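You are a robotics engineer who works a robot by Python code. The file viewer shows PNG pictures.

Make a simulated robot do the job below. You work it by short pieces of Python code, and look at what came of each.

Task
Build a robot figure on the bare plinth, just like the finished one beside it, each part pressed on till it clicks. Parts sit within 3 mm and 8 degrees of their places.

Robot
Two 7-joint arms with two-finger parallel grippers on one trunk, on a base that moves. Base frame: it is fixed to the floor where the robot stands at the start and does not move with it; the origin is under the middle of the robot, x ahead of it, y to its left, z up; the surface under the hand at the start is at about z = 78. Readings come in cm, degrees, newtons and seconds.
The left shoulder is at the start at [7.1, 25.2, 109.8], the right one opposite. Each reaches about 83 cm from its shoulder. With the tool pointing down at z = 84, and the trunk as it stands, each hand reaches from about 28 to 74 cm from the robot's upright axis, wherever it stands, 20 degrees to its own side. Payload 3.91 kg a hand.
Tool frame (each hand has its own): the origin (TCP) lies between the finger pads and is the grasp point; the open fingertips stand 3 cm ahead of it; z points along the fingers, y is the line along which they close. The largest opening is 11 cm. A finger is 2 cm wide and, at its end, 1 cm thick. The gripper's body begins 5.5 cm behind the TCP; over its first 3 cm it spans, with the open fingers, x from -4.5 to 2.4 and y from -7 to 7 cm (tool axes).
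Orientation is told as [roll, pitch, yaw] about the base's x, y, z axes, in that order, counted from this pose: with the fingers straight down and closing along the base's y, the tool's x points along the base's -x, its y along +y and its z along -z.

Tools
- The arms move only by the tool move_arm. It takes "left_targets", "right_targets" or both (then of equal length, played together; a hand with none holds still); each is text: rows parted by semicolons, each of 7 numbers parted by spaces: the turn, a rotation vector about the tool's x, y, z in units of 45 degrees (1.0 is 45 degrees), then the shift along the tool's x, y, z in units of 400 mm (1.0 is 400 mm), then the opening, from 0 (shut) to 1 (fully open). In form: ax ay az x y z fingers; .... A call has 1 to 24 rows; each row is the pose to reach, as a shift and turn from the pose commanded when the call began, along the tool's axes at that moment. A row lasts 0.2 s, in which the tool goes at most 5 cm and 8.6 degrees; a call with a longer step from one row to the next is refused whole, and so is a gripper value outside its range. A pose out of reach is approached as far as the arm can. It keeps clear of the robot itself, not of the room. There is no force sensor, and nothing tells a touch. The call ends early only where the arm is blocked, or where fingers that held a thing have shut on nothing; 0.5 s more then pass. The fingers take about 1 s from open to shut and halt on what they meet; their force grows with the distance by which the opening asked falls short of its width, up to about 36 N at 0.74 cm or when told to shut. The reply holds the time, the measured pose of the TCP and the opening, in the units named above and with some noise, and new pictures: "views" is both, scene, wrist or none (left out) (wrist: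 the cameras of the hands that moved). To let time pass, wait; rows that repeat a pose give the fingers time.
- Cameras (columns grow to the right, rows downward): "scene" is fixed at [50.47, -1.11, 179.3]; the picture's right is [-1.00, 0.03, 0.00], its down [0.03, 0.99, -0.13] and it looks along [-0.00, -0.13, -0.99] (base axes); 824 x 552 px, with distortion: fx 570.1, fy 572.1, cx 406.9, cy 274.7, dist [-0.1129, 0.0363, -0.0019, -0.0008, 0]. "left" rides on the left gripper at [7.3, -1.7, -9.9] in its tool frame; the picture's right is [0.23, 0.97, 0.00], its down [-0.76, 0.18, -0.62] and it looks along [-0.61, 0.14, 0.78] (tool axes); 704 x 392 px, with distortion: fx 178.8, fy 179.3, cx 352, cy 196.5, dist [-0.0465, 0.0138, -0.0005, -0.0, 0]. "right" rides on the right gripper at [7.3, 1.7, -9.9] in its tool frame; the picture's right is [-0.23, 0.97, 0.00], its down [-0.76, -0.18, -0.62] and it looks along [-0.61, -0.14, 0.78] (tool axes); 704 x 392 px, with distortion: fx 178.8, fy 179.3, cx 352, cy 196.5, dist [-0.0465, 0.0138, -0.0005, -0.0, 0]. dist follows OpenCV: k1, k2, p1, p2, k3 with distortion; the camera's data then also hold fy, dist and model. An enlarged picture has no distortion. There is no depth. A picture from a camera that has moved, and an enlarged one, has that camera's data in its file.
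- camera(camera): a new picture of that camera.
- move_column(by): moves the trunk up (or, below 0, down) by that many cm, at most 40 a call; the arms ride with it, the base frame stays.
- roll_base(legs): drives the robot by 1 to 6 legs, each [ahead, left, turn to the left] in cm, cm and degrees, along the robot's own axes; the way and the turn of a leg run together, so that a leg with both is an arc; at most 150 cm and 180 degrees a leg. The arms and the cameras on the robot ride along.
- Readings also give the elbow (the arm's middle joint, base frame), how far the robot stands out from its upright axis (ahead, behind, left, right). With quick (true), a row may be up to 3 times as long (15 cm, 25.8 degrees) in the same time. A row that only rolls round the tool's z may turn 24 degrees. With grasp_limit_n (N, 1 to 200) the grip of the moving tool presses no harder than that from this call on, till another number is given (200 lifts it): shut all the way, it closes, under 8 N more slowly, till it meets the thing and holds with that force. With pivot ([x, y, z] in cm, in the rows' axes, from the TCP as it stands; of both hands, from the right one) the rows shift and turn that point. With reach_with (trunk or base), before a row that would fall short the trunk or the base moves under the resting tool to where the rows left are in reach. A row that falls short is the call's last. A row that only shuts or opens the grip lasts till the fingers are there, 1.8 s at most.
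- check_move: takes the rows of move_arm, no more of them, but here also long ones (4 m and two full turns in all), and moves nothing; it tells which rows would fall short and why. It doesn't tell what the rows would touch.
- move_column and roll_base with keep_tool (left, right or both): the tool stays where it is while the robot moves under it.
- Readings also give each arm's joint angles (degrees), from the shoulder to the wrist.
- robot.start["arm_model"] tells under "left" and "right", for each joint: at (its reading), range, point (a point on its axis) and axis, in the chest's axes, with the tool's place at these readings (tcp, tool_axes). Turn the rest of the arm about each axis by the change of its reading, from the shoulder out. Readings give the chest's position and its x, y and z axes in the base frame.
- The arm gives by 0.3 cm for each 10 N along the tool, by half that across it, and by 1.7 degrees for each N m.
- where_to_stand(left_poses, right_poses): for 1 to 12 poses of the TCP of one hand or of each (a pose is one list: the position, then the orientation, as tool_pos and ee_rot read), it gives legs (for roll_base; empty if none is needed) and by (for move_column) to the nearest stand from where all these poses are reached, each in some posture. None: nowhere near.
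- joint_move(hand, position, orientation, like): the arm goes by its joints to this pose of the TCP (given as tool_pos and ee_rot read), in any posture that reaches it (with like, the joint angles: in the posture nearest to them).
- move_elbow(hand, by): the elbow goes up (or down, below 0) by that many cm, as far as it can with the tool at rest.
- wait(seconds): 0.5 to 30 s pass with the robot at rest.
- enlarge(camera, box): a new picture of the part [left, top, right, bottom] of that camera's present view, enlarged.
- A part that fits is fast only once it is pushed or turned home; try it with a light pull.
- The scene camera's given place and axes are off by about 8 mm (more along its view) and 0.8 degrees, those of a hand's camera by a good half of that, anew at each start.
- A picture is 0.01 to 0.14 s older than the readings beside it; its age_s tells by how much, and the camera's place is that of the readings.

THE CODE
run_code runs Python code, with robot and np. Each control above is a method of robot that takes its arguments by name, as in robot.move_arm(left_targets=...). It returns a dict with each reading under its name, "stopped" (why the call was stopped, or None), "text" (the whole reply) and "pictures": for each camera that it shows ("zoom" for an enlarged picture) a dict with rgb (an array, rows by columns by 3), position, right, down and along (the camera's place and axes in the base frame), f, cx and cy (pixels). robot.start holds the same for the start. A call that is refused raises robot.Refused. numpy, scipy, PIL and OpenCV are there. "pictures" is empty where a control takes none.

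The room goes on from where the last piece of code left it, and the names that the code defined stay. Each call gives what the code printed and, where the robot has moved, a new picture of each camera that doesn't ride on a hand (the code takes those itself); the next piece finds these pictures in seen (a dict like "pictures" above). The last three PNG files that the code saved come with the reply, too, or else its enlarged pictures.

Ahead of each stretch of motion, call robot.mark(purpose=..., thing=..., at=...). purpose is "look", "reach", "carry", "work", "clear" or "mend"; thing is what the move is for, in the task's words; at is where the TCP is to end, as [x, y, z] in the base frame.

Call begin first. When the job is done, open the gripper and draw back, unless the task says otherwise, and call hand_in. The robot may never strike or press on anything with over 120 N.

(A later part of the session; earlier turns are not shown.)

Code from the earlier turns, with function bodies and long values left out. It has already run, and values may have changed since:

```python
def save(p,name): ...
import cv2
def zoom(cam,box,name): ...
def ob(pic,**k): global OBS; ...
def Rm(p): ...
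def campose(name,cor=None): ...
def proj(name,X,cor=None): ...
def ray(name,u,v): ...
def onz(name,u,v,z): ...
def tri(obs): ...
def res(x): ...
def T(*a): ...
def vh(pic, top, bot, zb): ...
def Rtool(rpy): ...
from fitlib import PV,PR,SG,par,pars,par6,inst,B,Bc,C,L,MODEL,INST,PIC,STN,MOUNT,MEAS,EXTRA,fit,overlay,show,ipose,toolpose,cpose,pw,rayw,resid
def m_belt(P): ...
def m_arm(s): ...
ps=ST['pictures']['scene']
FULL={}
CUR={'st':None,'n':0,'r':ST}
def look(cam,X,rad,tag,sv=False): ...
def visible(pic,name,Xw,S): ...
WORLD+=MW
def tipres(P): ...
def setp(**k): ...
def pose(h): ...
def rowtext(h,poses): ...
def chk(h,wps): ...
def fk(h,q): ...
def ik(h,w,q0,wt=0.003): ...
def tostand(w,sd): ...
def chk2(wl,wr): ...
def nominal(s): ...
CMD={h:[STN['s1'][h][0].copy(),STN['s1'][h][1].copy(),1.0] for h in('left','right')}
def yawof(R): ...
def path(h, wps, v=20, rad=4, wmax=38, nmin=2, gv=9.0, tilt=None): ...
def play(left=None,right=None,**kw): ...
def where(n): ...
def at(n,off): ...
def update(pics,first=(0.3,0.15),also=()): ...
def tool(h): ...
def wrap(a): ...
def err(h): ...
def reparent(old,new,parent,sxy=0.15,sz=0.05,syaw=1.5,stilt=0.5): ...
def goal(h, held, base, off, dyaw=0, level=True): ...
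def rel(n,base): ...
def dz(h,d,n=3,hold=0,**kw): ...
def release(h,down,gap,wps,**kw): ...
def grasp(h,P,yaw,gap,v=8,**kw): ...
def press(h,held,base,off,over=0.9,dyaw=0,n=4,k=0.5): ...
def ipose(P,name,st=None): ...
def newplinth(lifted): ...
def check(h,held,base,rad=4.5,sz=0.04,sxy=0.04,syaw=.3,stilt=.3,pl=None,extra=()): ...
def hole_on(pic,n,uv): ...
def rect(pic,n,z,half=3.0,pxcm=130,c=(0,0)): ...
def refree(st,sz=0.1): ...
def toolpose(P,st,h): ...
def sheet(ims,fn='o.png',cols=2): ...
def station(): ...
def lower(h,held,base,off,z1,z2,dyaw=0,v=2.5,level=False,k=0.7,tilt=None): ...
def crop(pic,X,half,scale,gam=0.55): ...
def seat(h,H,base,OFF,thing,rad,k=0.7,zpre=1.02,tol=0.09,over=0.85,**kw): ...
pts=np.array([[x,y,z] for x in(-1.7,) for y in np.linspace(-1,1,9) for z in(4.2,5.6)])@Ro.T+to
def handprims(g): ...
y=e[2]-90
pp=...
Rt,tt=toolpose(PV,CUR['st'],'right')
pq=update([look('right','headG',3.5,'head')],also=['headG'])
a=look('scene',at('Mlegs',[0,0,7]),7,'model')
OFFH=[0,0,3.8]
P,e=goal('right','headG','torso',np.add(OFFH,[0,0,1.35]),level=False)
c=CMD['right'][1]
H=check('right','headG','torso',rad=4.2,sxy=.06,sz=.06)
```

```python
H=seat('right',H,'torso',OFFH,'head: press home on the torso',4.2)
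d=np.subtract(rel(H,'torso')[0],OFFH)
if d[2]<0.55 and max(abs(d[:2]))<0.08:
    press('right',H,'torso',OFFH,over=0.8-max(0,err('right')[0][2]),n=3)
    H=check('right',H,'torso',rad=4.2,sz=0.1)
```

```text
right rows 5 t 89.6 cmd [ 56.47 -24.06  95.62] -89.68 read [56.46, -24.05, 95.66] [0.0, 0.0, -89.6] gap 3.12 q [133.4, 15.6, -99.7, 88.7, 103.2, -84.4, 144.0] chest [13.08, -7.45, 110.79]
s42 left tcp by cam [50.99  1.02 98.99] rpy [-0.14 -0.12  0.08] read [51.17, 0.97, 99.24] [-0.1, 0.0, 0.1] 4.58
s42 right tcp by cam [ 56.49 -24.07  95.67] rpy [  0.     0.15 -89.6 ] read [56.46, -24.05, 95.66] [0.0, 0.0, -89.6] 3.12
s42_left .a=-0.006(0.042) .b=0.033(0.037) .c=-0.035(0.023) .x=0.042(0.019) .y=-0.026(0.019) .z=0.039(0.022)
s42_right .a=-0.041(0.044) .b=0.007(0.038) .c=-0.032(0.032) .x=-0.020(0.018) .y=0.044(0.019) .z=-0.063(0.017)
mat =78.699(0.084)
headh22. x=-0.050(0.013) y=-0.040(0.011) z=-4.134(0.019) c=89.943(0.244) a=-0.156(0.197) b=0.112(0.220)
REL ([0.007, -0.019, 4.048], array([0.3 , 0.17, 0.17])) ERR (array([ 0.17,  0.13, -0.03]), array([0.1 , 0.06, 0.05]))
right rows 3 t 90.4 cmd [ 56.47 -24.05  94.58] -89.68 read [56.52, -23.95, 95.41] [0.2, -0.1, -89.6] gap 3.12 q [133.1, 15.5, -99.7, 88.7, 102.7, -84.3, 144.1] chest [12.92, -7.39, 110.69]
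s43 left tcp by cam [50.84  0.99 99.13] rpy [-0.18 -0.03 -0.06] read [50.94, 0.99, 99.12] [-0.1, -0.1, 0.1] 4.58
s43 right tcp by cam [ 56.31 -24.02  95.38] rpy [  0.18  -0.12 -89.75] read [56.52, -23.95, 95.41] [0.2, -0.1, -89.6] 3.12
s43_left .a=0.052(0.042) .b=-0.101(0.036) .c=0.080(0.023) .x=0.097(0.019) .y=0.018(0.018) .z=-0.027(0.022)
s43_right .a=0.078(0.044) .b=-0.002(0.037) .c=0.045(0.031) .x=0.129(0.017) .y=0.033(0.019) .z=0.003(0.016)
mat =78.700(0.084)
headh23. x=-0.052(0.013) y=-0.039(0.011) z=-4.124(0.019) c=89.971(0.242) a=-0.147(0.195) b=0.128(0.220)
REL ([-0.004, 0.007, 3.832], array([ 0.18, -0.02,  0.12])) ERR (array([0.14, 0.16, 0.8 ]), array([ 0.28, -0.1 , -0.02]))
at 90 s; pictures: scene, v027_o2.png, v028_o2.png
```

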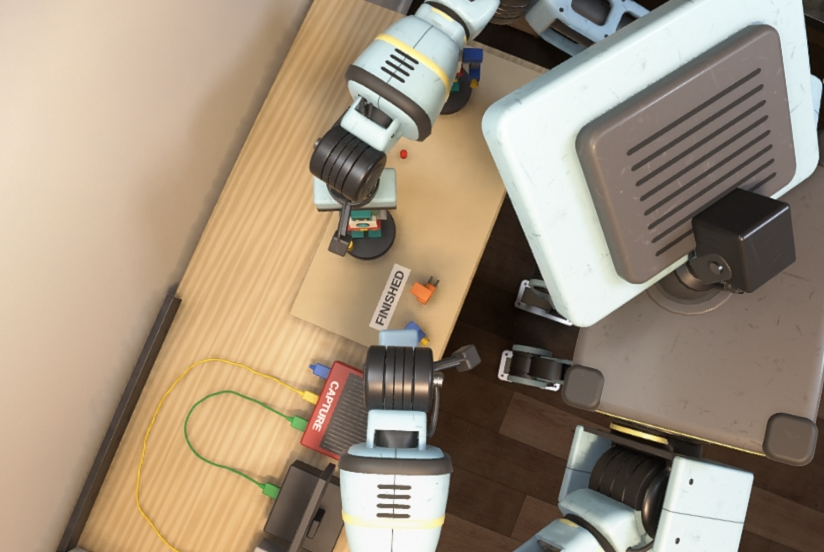

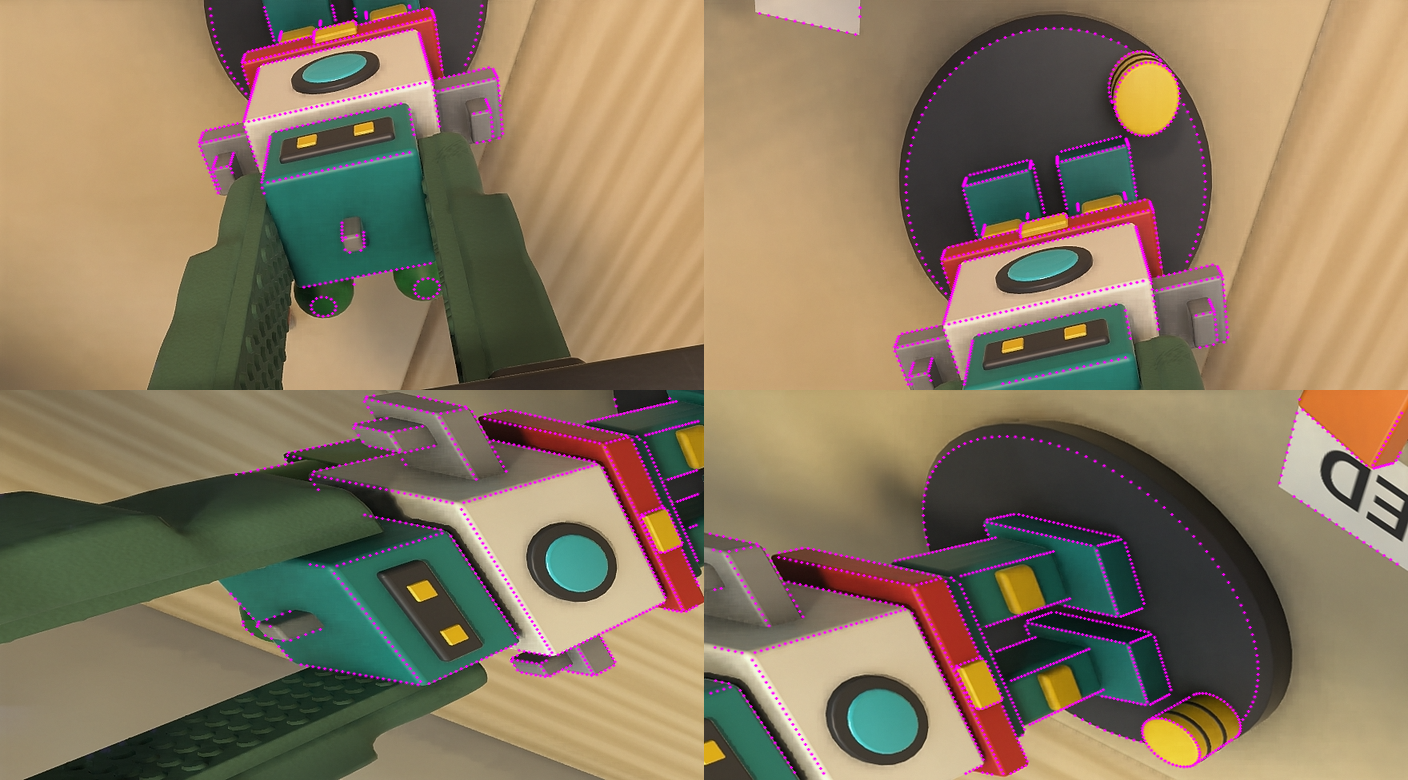

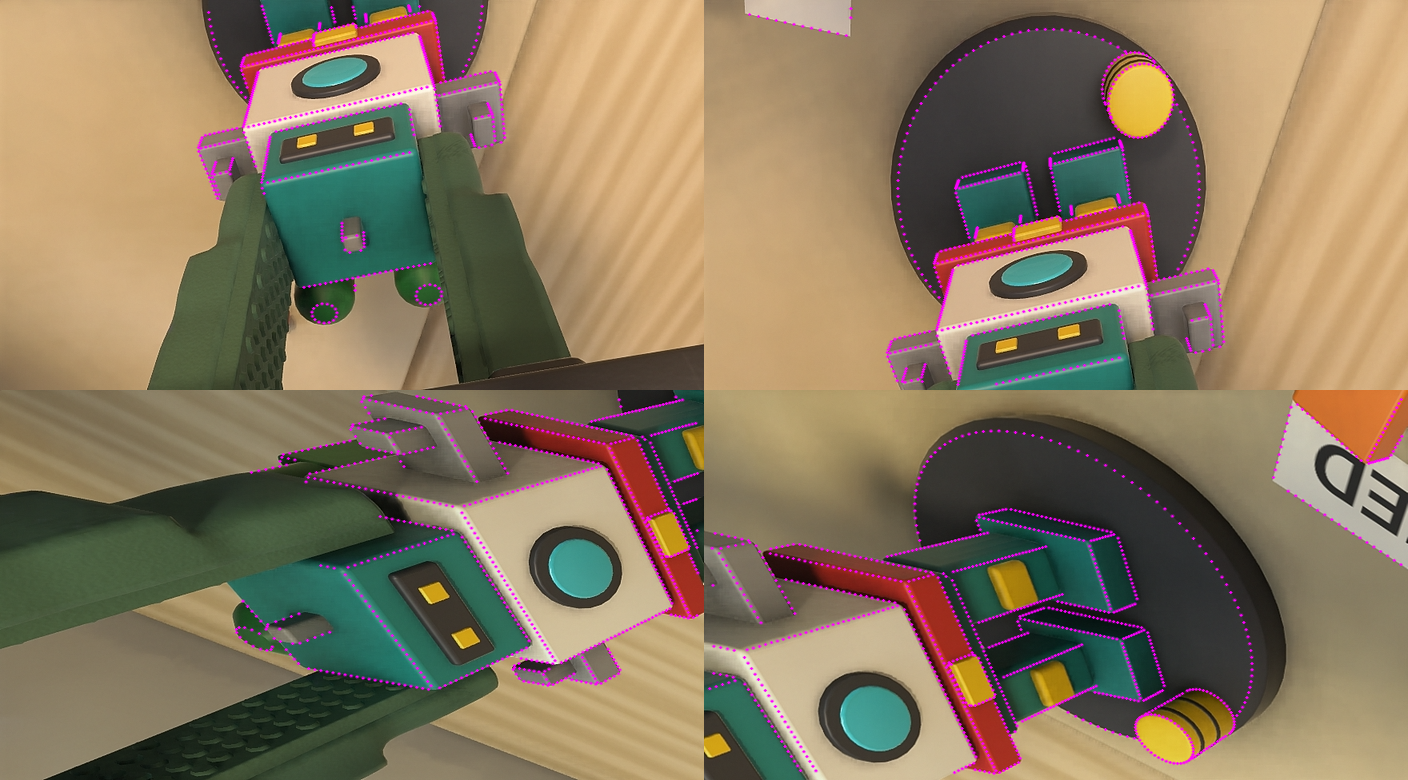

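```python
robot.mark(purpose='work',thing='head: check with a light pull',at=list(tool('right')[0]))
dz('right',0.8+0.24,3)
H=check('right',H,'torso',rad=4.2,pl='lift')
```

```text
right rows 3 t 91.2 cmd [ 56.47 -24.05  95.62] -89.68 read [56.55, -23.98, 95.43] [-0.1, -0.1, -89.6] gap 3.12 q [133.1, 15.6, -99.5, 88.8, 102.8, -84.6, 144.2] chest [13.15, -7.54, 110.72]
s44 left tcp by cam [51.18  1.   99.08] rpy [-0.07 -0.08 -0.01] read [51.14, 1.11, 99.14] [-0.1, 0.0, 0.1] 4.58
s44 right tcp by cam [ 56.4  -24.14  95.48] rpy [ -0.07  -0.03 -89.52] read [56.55, -23.98, 95.43] [-0.1, -0.1, -89.6] 3.12
s44_left .a=-0.031(0.050) .b=0.013(0.049) .c=0.038(0.040) .x=-0.120(0.022) .y=-0.020(0.021) .z=-0.019(0.025)
s44_right .a=-0.004(0.056) .b=-0.020(0.054) .c=-0.072(0.046) .x=0.057(0.023) .y=0.115(0.022) .z=-0.049(0.020)
mat =78.701(0.084)
headh24. x=-0.053(0.013) y=-0.039(0.011) z=-4.122(0.018) c=89.983(0.243) a=-0.159(0.199) b=0.130(0.221)
plinth_s44. x=56.566(0.029) y=-23.891(0.029) z=0.044(0.017) c=0.510(0.140) a=0.003(0.069) b=0.164(0.058)
REL ([-0.005, 0.004, 3.832], array([0.19, 0.06, 0.17])) ERR (array([ 0.16,  0.12, -0.2 ]), array([ 0.05, -0.09,  0.09]))
at 91 s; pictures: scene, v029_o2.png
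```

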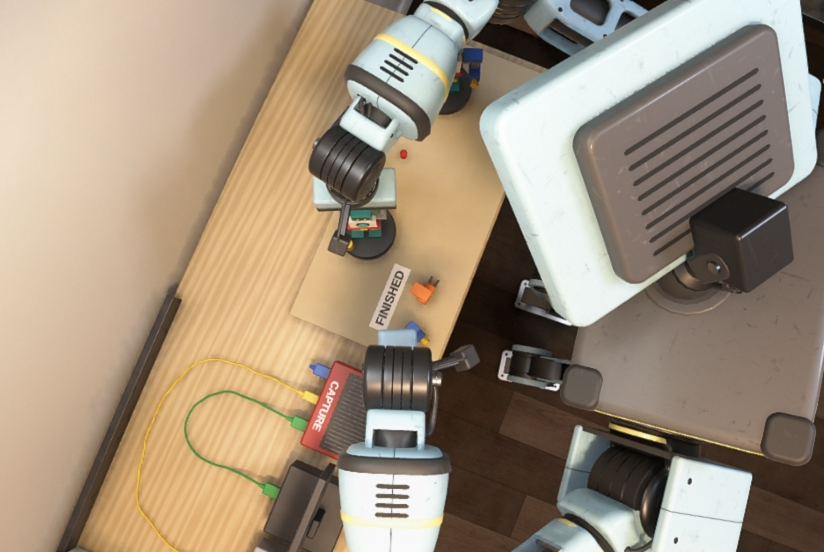

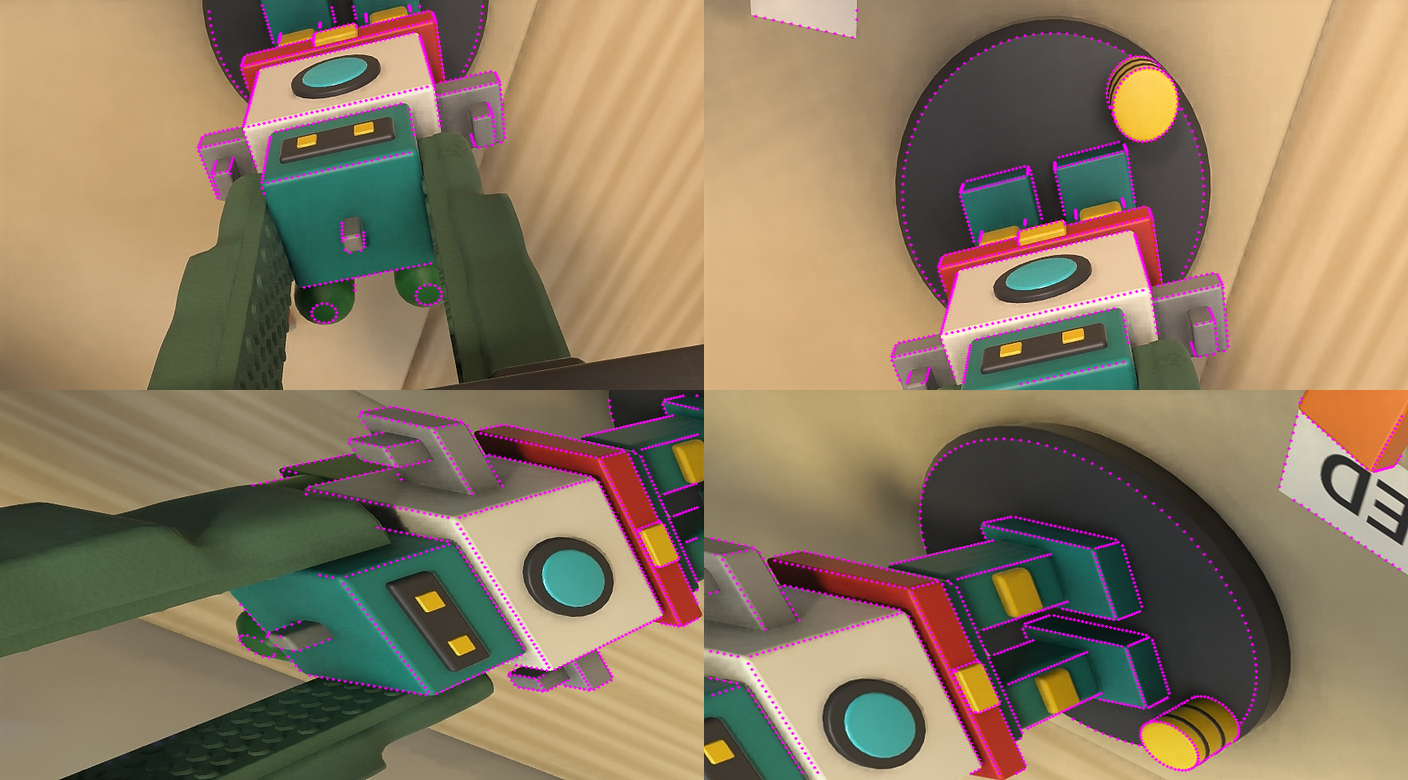

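```python
c=CMD['right'][1]; P=at('ant0',[0,0,0.27+3])-[0.18,0.1,0]
robot.mark(purpose='clear',thing='head',at=[c[0],c[1],98.7])
play(right=release('right',0.23,4.6,[(c[0],c[1],98.7,-89.7,4.6)],v=14))
robot.mark(purpose='reach',thing='red antenna',at=list(P))
play(right=path('right',[(c[0]-3.2,c[1]-7.5,99,-90,4.0),(P[0],P[1]+.3,93,-90,3.4),(P[0],P[1],P[2]+2.2,-90,3.3)],rad=[3,3],tilt=(0,0)))
station(); newplinth(False)
inst('head','head',0,0,3.82,0,'torso',sxy=0.04,sz=0.06,syaw=1,stilt=.3); WORLD[WORLD.index(H)]='head'
pp=update([look('right','ant0',2.5,'ant'),look('left',at('legs',[0,0,7]),8,'fig'),look('scene',at('legs',[0,0,7]),6.5,'fig'),look('left','label',6,'label')],also=[CUR['pl'],'head'])
show(CUR['pl']+'.','head.','ant0'); print(tool('right'),err('right'))
sheet([overlay(n) for n in pp[:3]]+[FULL['right']['rgb']])
```

```text
right rows 5 t 92.8 cmd [ 56.47 -24.05  98.7 ] -89.7 read [56.31, -24.06, 98.63] [0.0, 0.0, -89.5] gap 4.64 q [135.4, 15.7, -97.2, 87.8, 105.0, -87.8, 143.5] chest [13.12, -7.54, 110.74]
right rows 10 t 95.3 cmd [ 49.55 -37.64  84.17] -90.0 read [49.66, -37.66, 84.03] [0.1, 0.0, -90.1] gap 3.43 q [124.1, 39.8, -107.6, 106.6, 88.9, -74.8, 139.6] chest [13.13, -7.4, 111.08]
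s45 left tcp by cam [51.17  0.99 99.08] rpy [-0.08 -0.1  -0.02] read [51.12, 1.1, 99.16] [-0.1, -0.1, 0.1] 4.58
s45 right tcp by cam [ 49.47 -37.87  84.04] rpy [  0.12   0.22 -90.13] read [49.66, -37.66, 84.03] [0.1, 0.0, -90.1] 3.43
s45_left .a=-0.031(0.048) .b=0.014(0.042) .c=0.071(0.026) .x=-0.127(0.021) .y=-0.015(0.019) .z=-0.013(0.024)
s45_right .a=0.005(0.080) .b=-0.002(0.080) .c=-0.000(0.080) .x=0.050(0.022) .y=0.093(0.033) .z=-0.024(0.055)
mat =78.701(0.084)
plinth_s45. x=56.611(0.027) y=-23.907(0.027) c=0.490(0.136)
head. x=0.000(0.010) y=-0.018(0.014) z=3.814(0.017) c=0.150(0.325) a=0.051(0.254) b=0.064(0.218)
ant0 .x=49.724(0.029) .y=-37.544(0.030)
(array([ 49.7 , -37.68,  84.  ]), array([  0.12,   0.22, -90.13])) (array([ 0.15, -0.03, -0.17]), array([ 0.12,  0.22, -0.13]))
at 95 s; pictures: scene, v030_o.png
```

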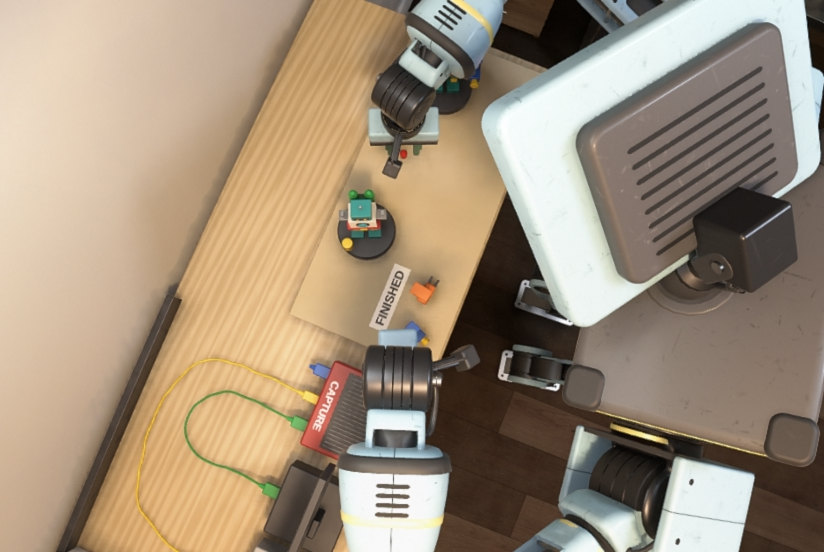

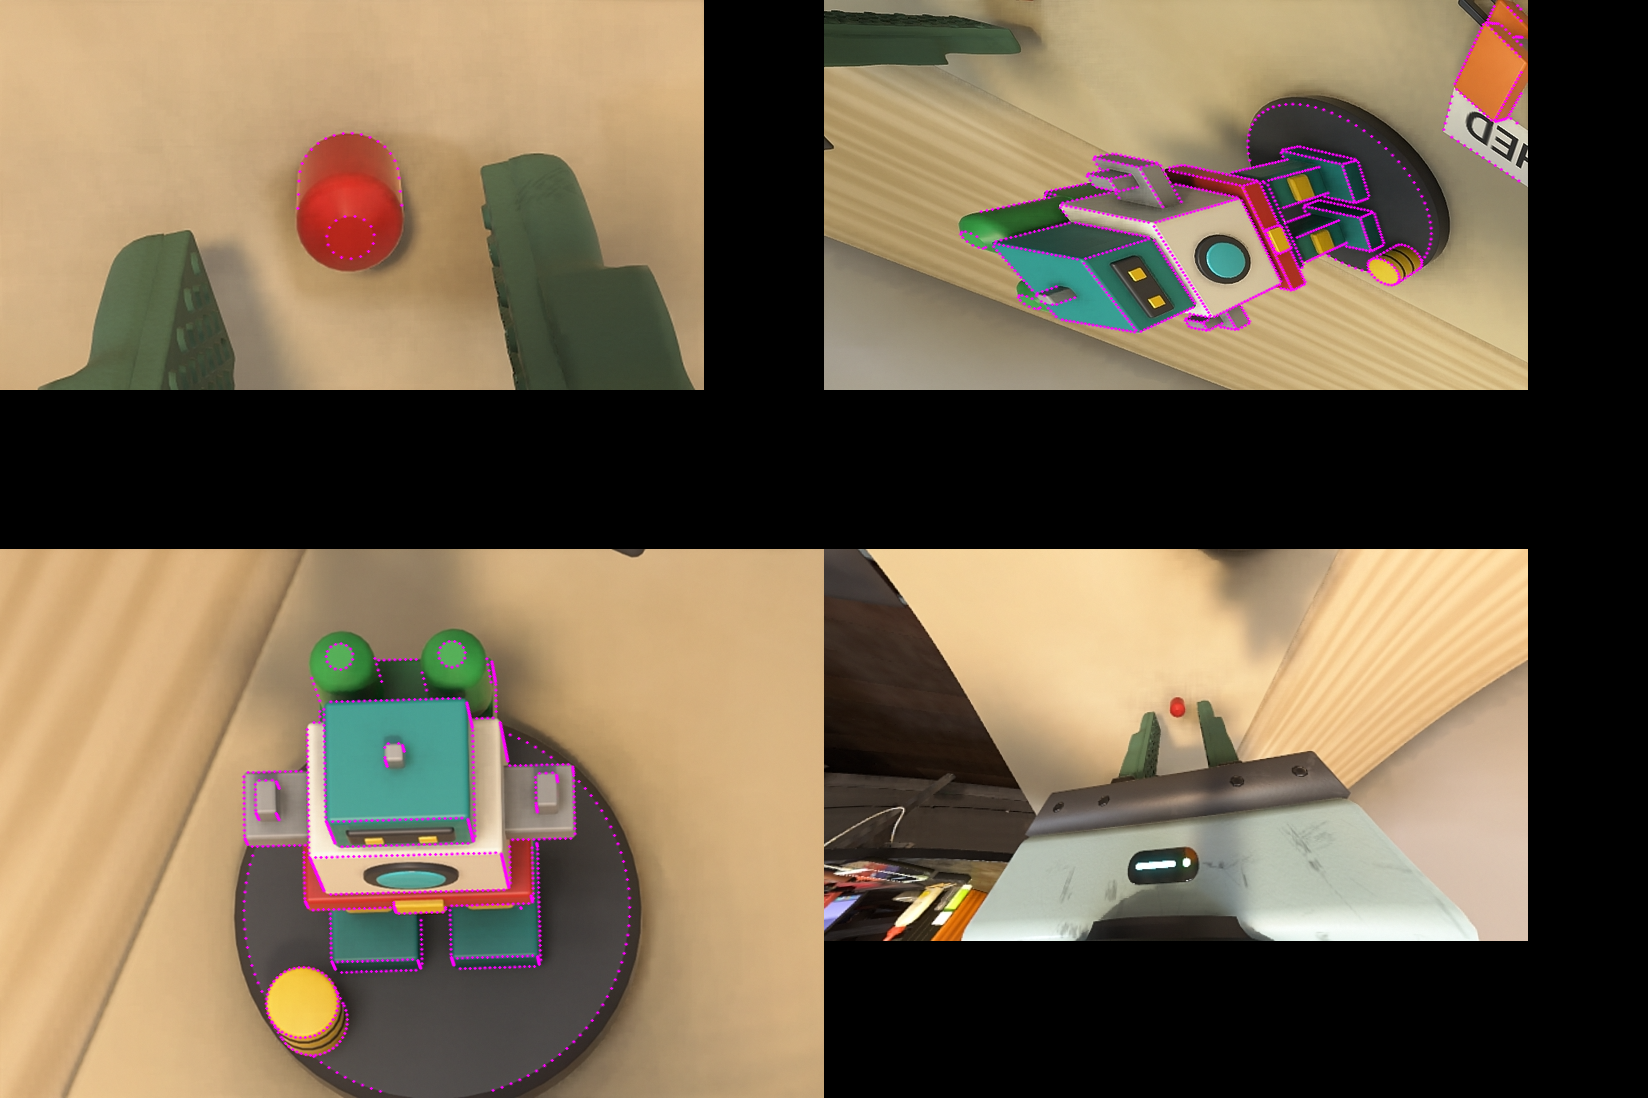

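```python
a=look('scene',[53.5,-28.5,94],5,'clr')
for z in(93.5,96.5):
    for uv in((383,174),(396,179),(403,164)):
        t,d=rayw(a,*[0,0]); R,t=cpose(PV,'scene',CUR['st']); K=np.array([[ps['f'],0,ps['cx']],[0,ps['fy'],ps['cy']],[0,0,1]])
        x,y=cv2.undistortPoints(np.array([[uv]],float),K,ps['dist'])[0,0]; d=R@[x,y,1]; print(t+d*(z-t[2])/d[2])
print(at('pack',[-1.25,0,5]),at('pack',[-2,-.8,2]))
sheet([PIC[a]['p']['rgb']],cols=1)
```

```text
[ 53.07 -29.29  93.5 ]
[ 51.07 -28.44  93.5 ]
[ 49.93 -30.83  93.5 ]
[ 52.97 -28.32  96.5 ]
[ 51.04 -27.49  96.5 ]
[ 49.94 -29.8   96.5 ]
[ 55.36 -26.4   93.24] [ 54.62 -27.21  90.24]
at 95 s; pictures: v031_o.png
```

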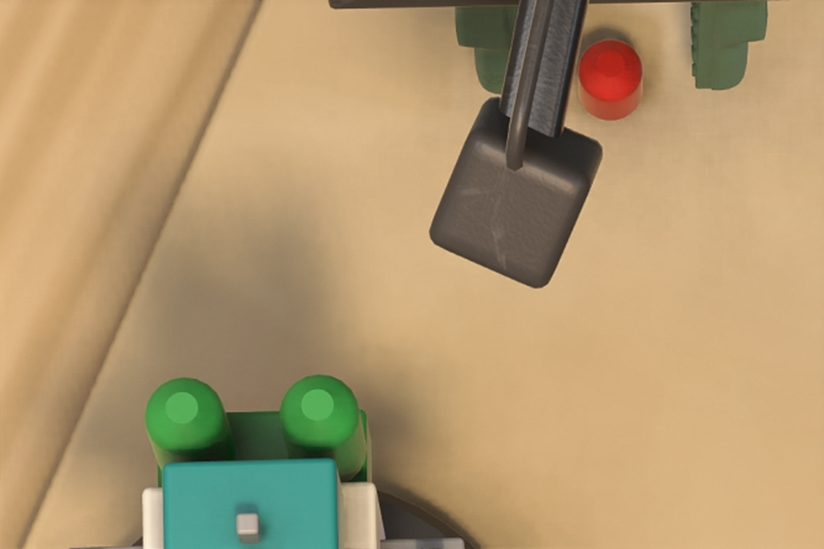

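```python
P=at('ant0',[0,-0.03,0.3+3])
r=grasp('right',P,-90,3.0,v=6)
station(); reparent('ant0','antG','right',syaw=0.01,sz=0.08)
pq=update([look('right','antG',2.5,'ant'),look('scene','antG',2.5,'ant')],also=['antG'])
show('antG'); print(where('antG'),err('right'))
sheet([overlay(n) for n in pq[:2]])
assert 1.0<r['right_finger_gap']<1.45 and abs(PV['antG.x'])<0.3
OFFA=[0,0,2.4]
P,e=goal('right','antG','head',np.add(OFFA,[0,0,1.3]),level=False); c=CMD['right'][1]; P[:2]-=np.array([0.16,0.15])-err('right')[0][:2]; print(P,e)
robot.mark(purpose='carry',thing='red antenna',at=[P[0],P[1],P[2]-1.3])
play(right=path('right',[(c[0],c[1],93,-90,0),(c[0]+2.5,c[1]+5,P[2]+1.6,e[2],0),(P[0],P[1],P[2]+1.6,e[2],0),(*P,e[2],0)],v=17,rad=[3,3,1.5],tilt=(-.1,0.0)))
H=check('right','antG','head',rad=3,sxy=.06,sz=.08,syaw=.01,extra=[('scene',at('head',[0,0,3]),3,'ant')])
```

```text
right rows 6 t 97.1 cmd [ 49.57 -37.54  82.09] -89.93 read [49.59, -37.62, 82.05] [0.0, 0.0, -90.0] gap 1.27 q [121.9, 39.1, -108.2, 105.8, 87.0, -73.3, 139.9] chest [13.12, -7.38, 111.08]
s46 left tcp by cam [51.16  1.01 99.08] rpy [-0.08 -0.1  -0.01] read [51.11, 1.12, 99.15] [-0.1, 0.0, 0.1] 4.58
s46 right tcp by cam [ 49.37 -37.58  82.26] rpy [  0.09   0.03 -90.1 ] read [49.59, -37.62, 82.05] [0.0, 0.0, -90.0] 1.27
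s46_left .a=0.000(0.080) .b=0.000(0.080) .c=0.000(0.080) .x=0.000(0.090) .y=0.000(0.090) .z=0.000(0.060)
s46_right .a=0.000(0.080) .b=-0.000(0.080) .c=0.000(0.080) .x=0.000(0.090) .y=0.000(0.090) .z=0.000(0.060)
mat =78.701(0.084)
antG .x=0.171(0.045) .y=-0.047(0.026) .z=-3.508(0.073) .a=-0.045(0.486) .b=0.090(0.476)
(array([ 49.51, -37.65,  78.74]), array([ 0.12, -0.05,  0.  ])) (array([-0.02,  0.06,  0.17]), array([ 0.15,  0.14, -0.16]))
[ 56.49 -23.89  98.27] [ -0.06  -0.11 -89.61]
right rows 12 t 99.8 cmd [ 56.49 -23.89  98.27] -89.61 read [56.49, -23.69, 98.21] [0.0, -0.1, -89.4] gap 1.27 q [135.5, 15.2, -98.3, 87.7, 105.3, -86.8, 143.5] chest [13.1, -7.46, 110.89]
s47 left tcp by cam [51.16  0.99 99.08] rpy [-0.07 -0.09 -0.02] read [51.11, 1.1, 99.15] [-0.1, 0.0, 0.1] 4.58
s47 right tcp by cam [ 56.29 -23.93  98.3 ] rpy [ -0.06   0.09 -89.57] read [56.49, -23.69, 98.21] [0.0, -0.1, -89.4] 1.27
s47_left .a=-0.015(0.042) .b=-0.006(0.036) .c=0.068(0.023) .x=-0.135(0.019) .y=-0.032(0.018) .z=-0.029(0.022)
s47_right .a=-0.023(0.044) .b=0.030(0.037) .c=-0.030(0.032) .x=0.161(0.017) .y=0.059(0.019) .z=-0.052(0.018)
mat =78.701(0.084)
anth25. x=0.120(0.023) y=-0.026(0.017) z=-3.417(0.030) a=-0.027(0.292) b=0.089(0.291)
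REL ([-0.006, 0.022, 3.58], array([0.11, 0.06, 0.2 ])) ERR (array([ 0.14,  0.12, -0.04]), array([0.01, 0.07, 0.01]))
at 100 s; pictures: scene, v032_o.png, v033_o2.png
```

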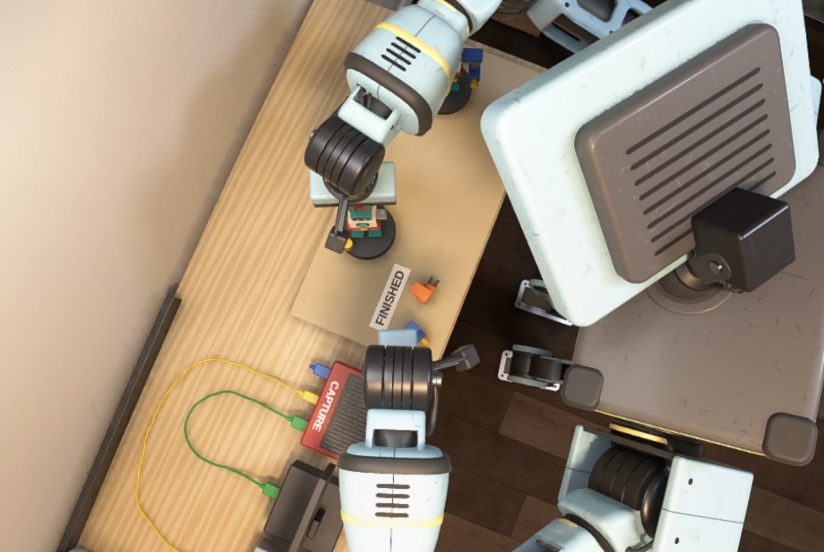

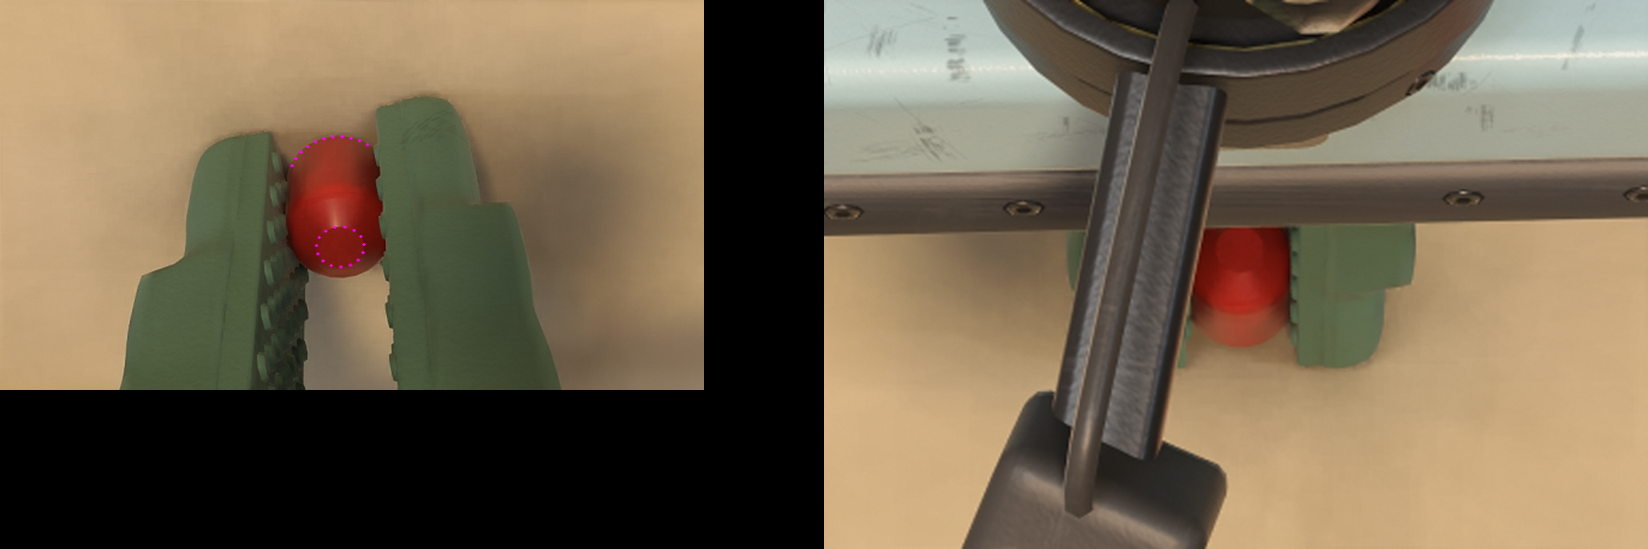

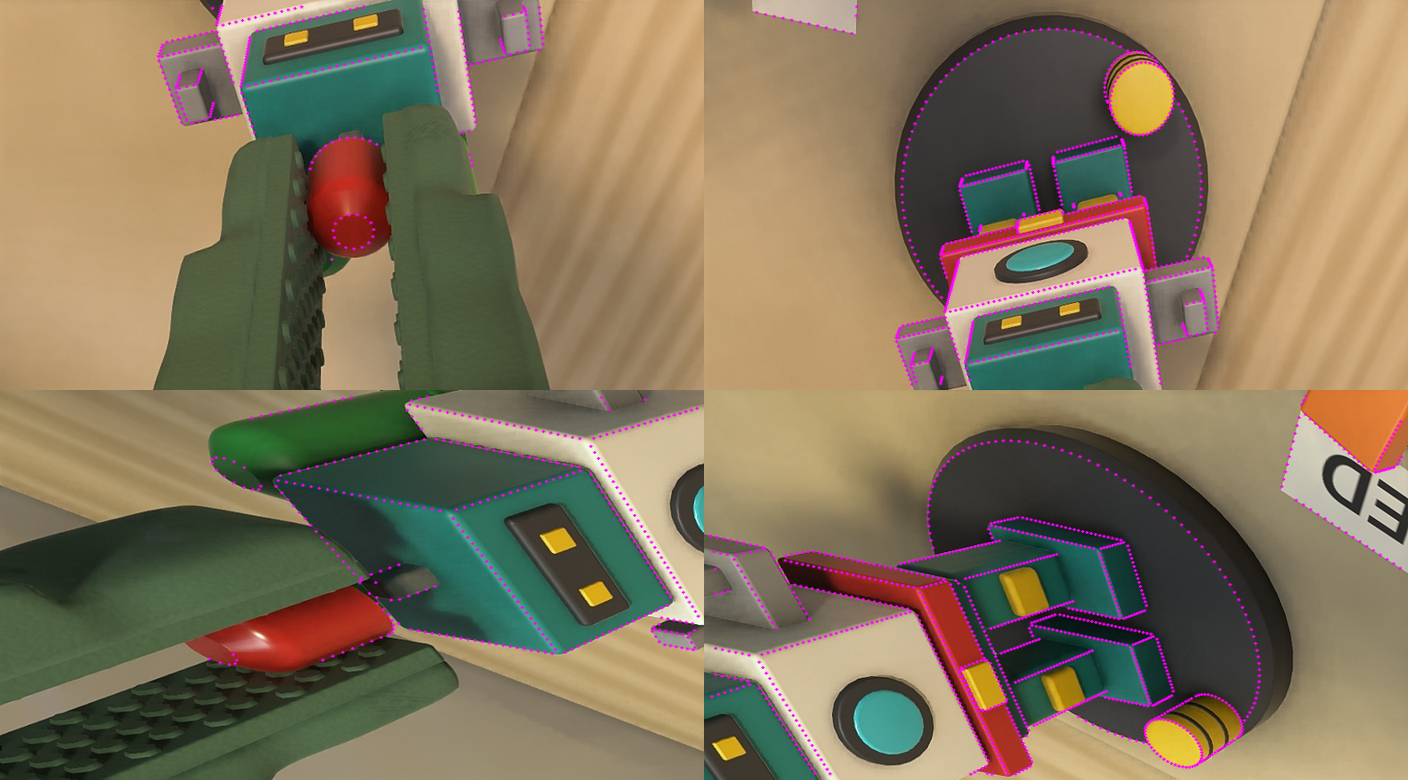

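```python
H=seat('right',H,'head',OFFA,'red antenna: press home on the head',3,syaw=.01)
d=np.subtract(rel(H,'head')[0],OFFA)
if d[2]<0.5 and max(abs(d[:2]))<0.08:
    press('right',H,'head',OFFA,over=0.8-max(0,err('right')[0][2]),n=3)
    H=check('right',H,'head',rad=3,sz=0.1,syaw=.01)
```

```text
right rows 4 t 100.9 cmd [ 56.49 -23.91  97.34] -89.75 read [56.49, -23.97, 97.29] [0.0, 0.0, -89.5] gap 1.27 q [134.6, 15.4, -98.7, 88.1, 104.4, -86.0, 143.7] chest [13.11, -7.45, 110.89]
s48 left tcp by cam [51.17  1.   99.08] rpy [-0.08 -0.1  -0.01] read [51.12, 1.12, 99.15] [-0.1, 0.0, 0.1] 4.58
s48 right tcp by cam [ 56.32 -24.03  97.23] rpy [ -0.05   0.07 -89.52] read [56.49, -23.97, 97.29] [0.0, 0.0, -89.5] 1.27
s48_left .a=-0.018(0.042) .b=-0.002(0.035) .c=0.047(0.023) .x=-0.117(0.018) .y=-0.023(0.018) .z=-0.021(0.021)
s48_right .a=0.012(0.042) .b=-0.019(0.036) .c=-0.074(0.032) .x=0.138(0.017) .y=0.114(0.018) .z=0.053(0.017)
mat =78.701(0.084)
anth26. x=0.104(0.021) y=-0.030(0.015) z=-3.399(0.027) a=0.002(0.290) b=0.094(0.290)
REL ([0.015, -0.01, 2.634], array([ 0.09, -0.01,  0.23])) ERR (array([ 0.15,  0.09, -0.07]), array([0.07, 0.08, 0.15]))
right rows 3 t 101.7 cmd [ 56.48 -23.9   96.31] -89.75 read [56.37, -23.83, 97.21] [0.2, 0.0, -89.6] gap 1.27 q [134.2, 15.4, -98.7, 88.1, 104.0, -85.7, 143.9] chest [12.99, -7.49, 110.77]
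s49 left tcp by cam [50.99  0.98 99.04] rpy [-0.11 -0.15 -0.07] read [50.96, 0.98, 99.04] [-0.1, -0.1, 0.1] 4.58
s49 right tcp by cam [ 56.19 -23.99  97.14] rpy [  0.2    0.12 -89.59] read [56.37, -23.83, 97.21] [0.2, 0.0, -89.6] 1.27
s49_left .a=-0.018(0.041) .b=0.021(0.034) .c=0.095(0.022) .x=-0.033(0.018) .y=0.010(0.018) .z=0.052(0.021)
s49_right .a=0.034(0.042) .b=0.001(0.036) .c=-0.054(0.031) .x=0.248(0.016) .y=0.079(0.018) .z=-0.024(0.017)
mat =78.702(0.084)
anth27. x=0.105(0.021) y=-0.029(0.015) z=-3.413(0.028) a=0.020(0.290) b=0.110(0.291)
REL ([0.013, -0.002, 2.45], array([ 0.18, -0.21,  0.2 ])) ERR (array([0.14, 0.09, 0.79]), array([0.3 , 0.15, 0.1 ]))
at 102 s; pictures: scene, v034_o2.png, v035_o2.png
```

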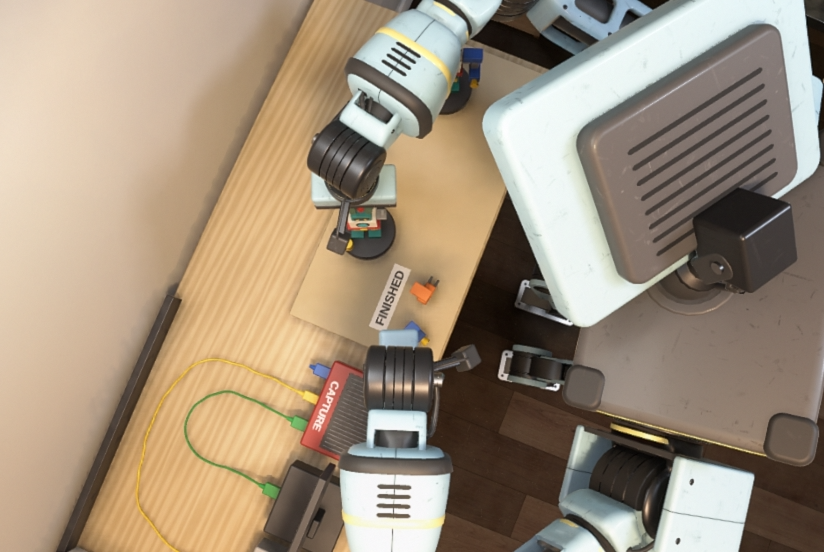

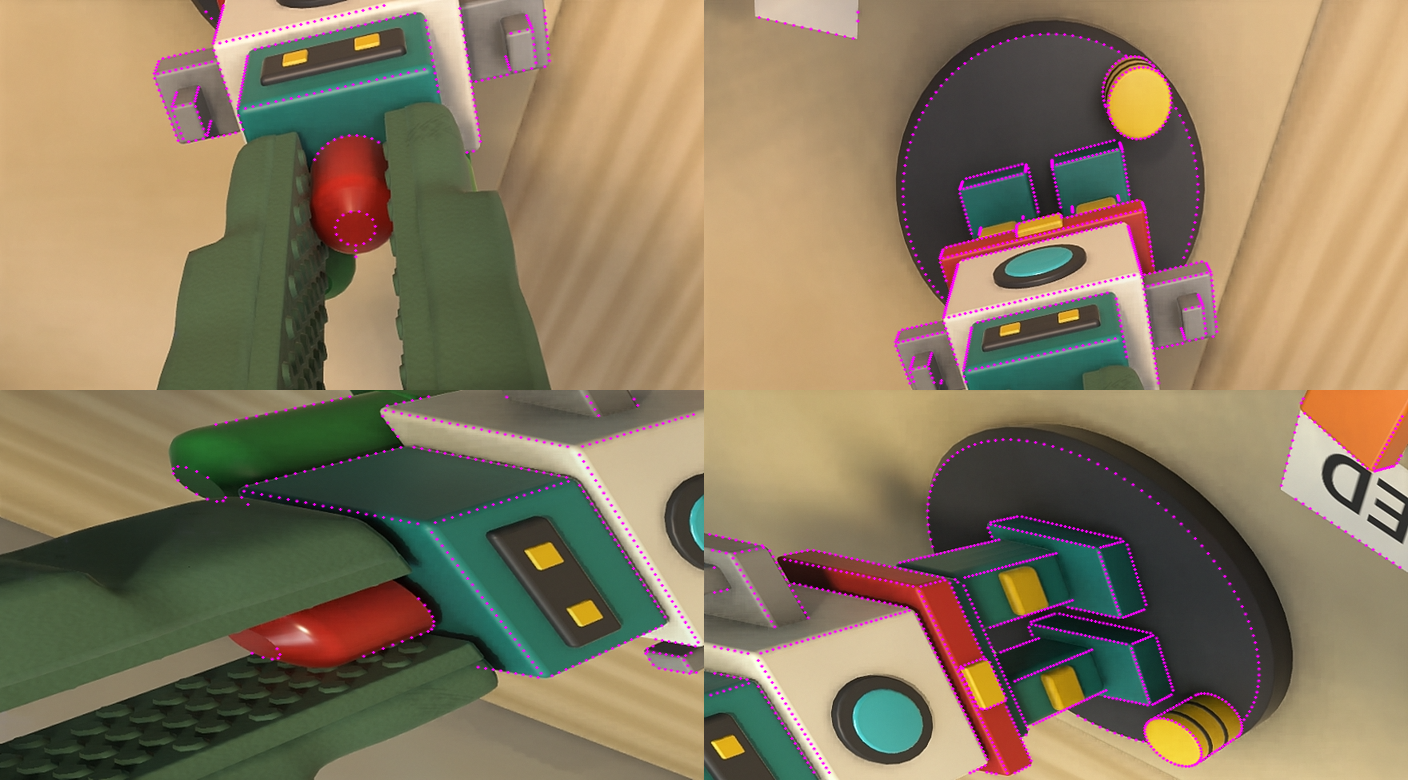

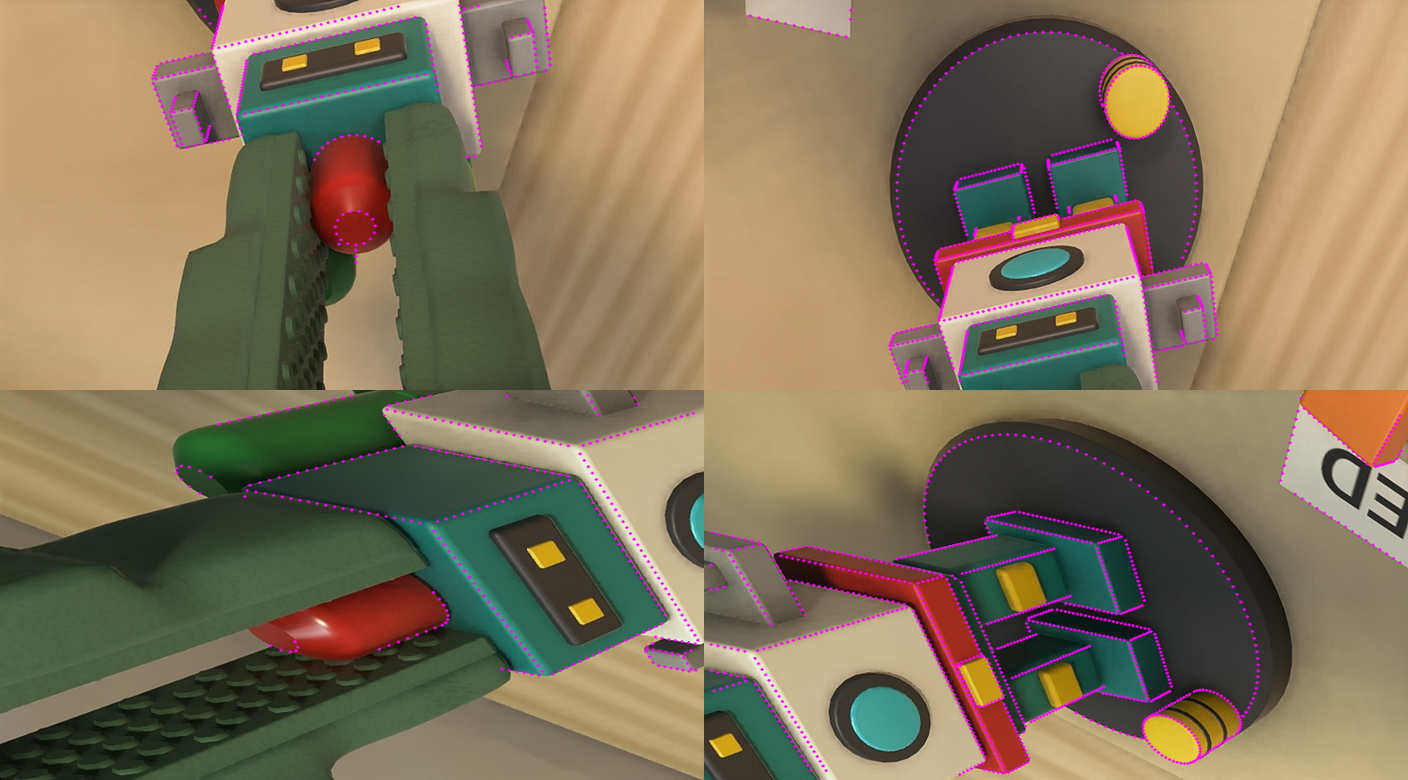

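```python
robot.mark(purpose='work',thing='red antenna: check with a light pull',at=list(tool('right')[0]))
dz('right',0.79+0.27,3)
H=check('right',H,'head',rad=3,pl='lift',syaw=.01)
show('ar_','blue0','orange0','Mblue','Morange')
```

```text
right rows 3 t 102.7 cmd [ 56.48 -23.9   97.37] -89.75 read [56.45, -23.92, 97.28] [-0.1, 0.0, -89.6] gap 1.27 q [134.4, 15.4, -98.4, 88.1, 104.2, -86.3, 143.8] chest [13.07, -7.53, 110.82]
s50 left tcp by cam [50.97  0.95 99.09] rpy [-0.23 -0.08  0.08] read [51.02, 0.97, 99.13] [-0.1, -0.1, 0.1] 4.58
s50 right tcp by cam [ 56.34 -23.9   97.37] rpy [ -0.04   0.1  -89.58] read [56.45, -23.92, 97.28] [-0.1, 0.0, -89.6] 1.27
s50_left .a=0.089(0.050) .b=-0.025(0.049) .c=-0.037(0.040) .x=0.063(0.022) .y=0.041(0.021) .z=-0.026(0.025)
s50_right .a=-0.075(0.056) .b=-0.015(0.054) .c=0.009(0.046) .x=0.096(0.023) .y=0.009(0.023) .z=-0.012(0.021)
mat =78.701(0.084)
anth28. x=0.102(0.020) y=-0.028(0.015) z=-3.403(0.024) a=0.036(0.289) b=0.122(0.290)
plinth_s50. x=56.605(0.028) y=-23.902(0.028) z=0.009(0.018) c=0.586(0.137) a=-0.024(0.064) b=-0.002(0.056)
REL ([0.005, 0.006, 2.692], array([0.07, 0.02, 0.21])) ERR (array([ 0.14,  0.11, -0.03]), array([0.08, 0.03, 0.17]))
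ar_ w=3.287(0.003) d=1.987(0.002) h=5.595(0.005) h0=4.184(0.005) fx=0.800(0.002) fw=1.855(0.003) fy0=-1.065(0.002) fy1=2.382(0.003) fh=1.563(0.006) uw=1.228(0.006)
blue0 .x=49.485(0.029) .y=-5.308(0.029) .c=45.100(0.062)
orange0 .x=47.394(0.028) .y=-11.906(0.028) .c=147.369(0.058)
Mblue .x=-4.051(0.008) .y=0.010(0.032) .z=-1.669(0.053)
Morange .x=4.066(0.008) .y=0.061(0.104) .z=-1.570(0.183)
at 103 s; pictures: scene, v036_o2.png
```

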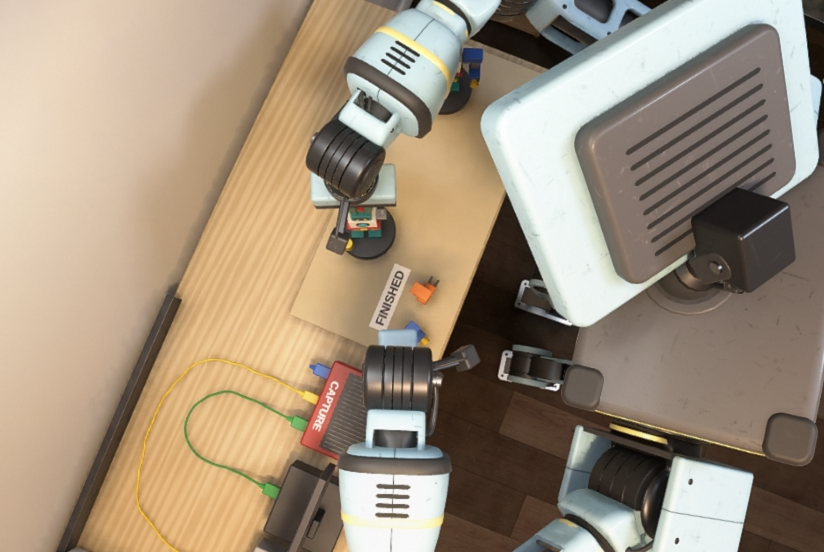

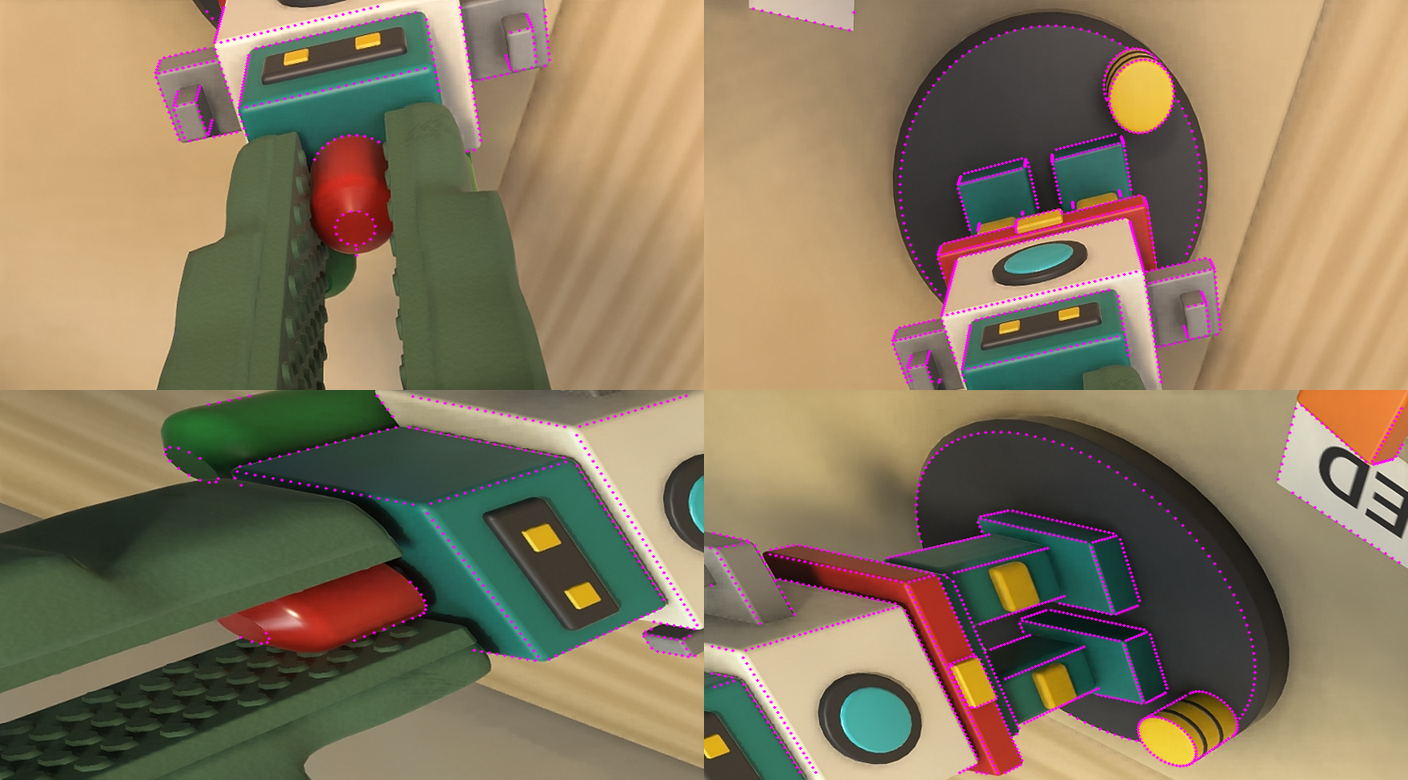

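```python
R,p,g=CMD['right']; zs=97.14
robot.mark(purpose='work',thing='red antenna: lift clear and press home again',at=[p[0],p[1],zs])
play(right=[(R,np.array([p[0],p[1],zs+z]),0.0) for z in(0.6,1.1,1.35,1.35,1.1,0.7,0.3,0.05,-0.04)])
H=check('right',H,'head',rad=3,pl='lift',syaw=.01)
```

```text
right rows 9 t 104.7 cmd [ 56.48 -23.9   97.1 ] -89.75 read [56.45, -23.84, 97.11] [0.0, 0.1, -89.7] gap 1.27 q [134.0, 15.4, -98.1, 88.1, 103.8, -86.3, 143.9] chest [13.07, -7.53, 110.82]
s51 left tcp by cam [50.97  0.95 99.08] rpy [-0.23 -0.07  0.08] read [51.03, 0.97, 99.12] [-0.1, -0.1, 0.1] 4.58
s51 right tcp by cam [ 56.36 -23.9   97.18] rpy [ -0.06  -0.09 -89.62] read [56.45, -23.84, 97.11] [0.0, 0.1, -89.7] 1.27
s51_left .a=0.059(0.050) .b=-0.008(0.049) .c=-0.022(0.040) .x=0.066(0.022) .y=0.044(0.021) .z=-0.039(0.025)
s51_right .a=0.018(0.056) .b=-0.035(0.054) .c=0.008(0.046) .x=0.082(0.023) .y=0.043(0.023) .z=-0.027(0.021)
mat =78.702(0.084)
anth29. x=0.101(0.019) y=-0.031(0.014) z=-3.400(0.024) a=0.047(0.288) b=0.130(0.290)
plinth_s51. x=56.603(0.028) y=-23.903(0.028) z=0.016(0.018) c=0.540(0.135) a=-0.128(0.065) b=0.008(0.056)
REL ([0.012, 0.015, 2.487], array([ 0.08, -0.  ,  0.21])) ERR (array([0.15, 0.15, 0.05]), array([ 0.08, -0.07,  0.14]))
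at 105 s; pictures: scene, v037_o2.png
```

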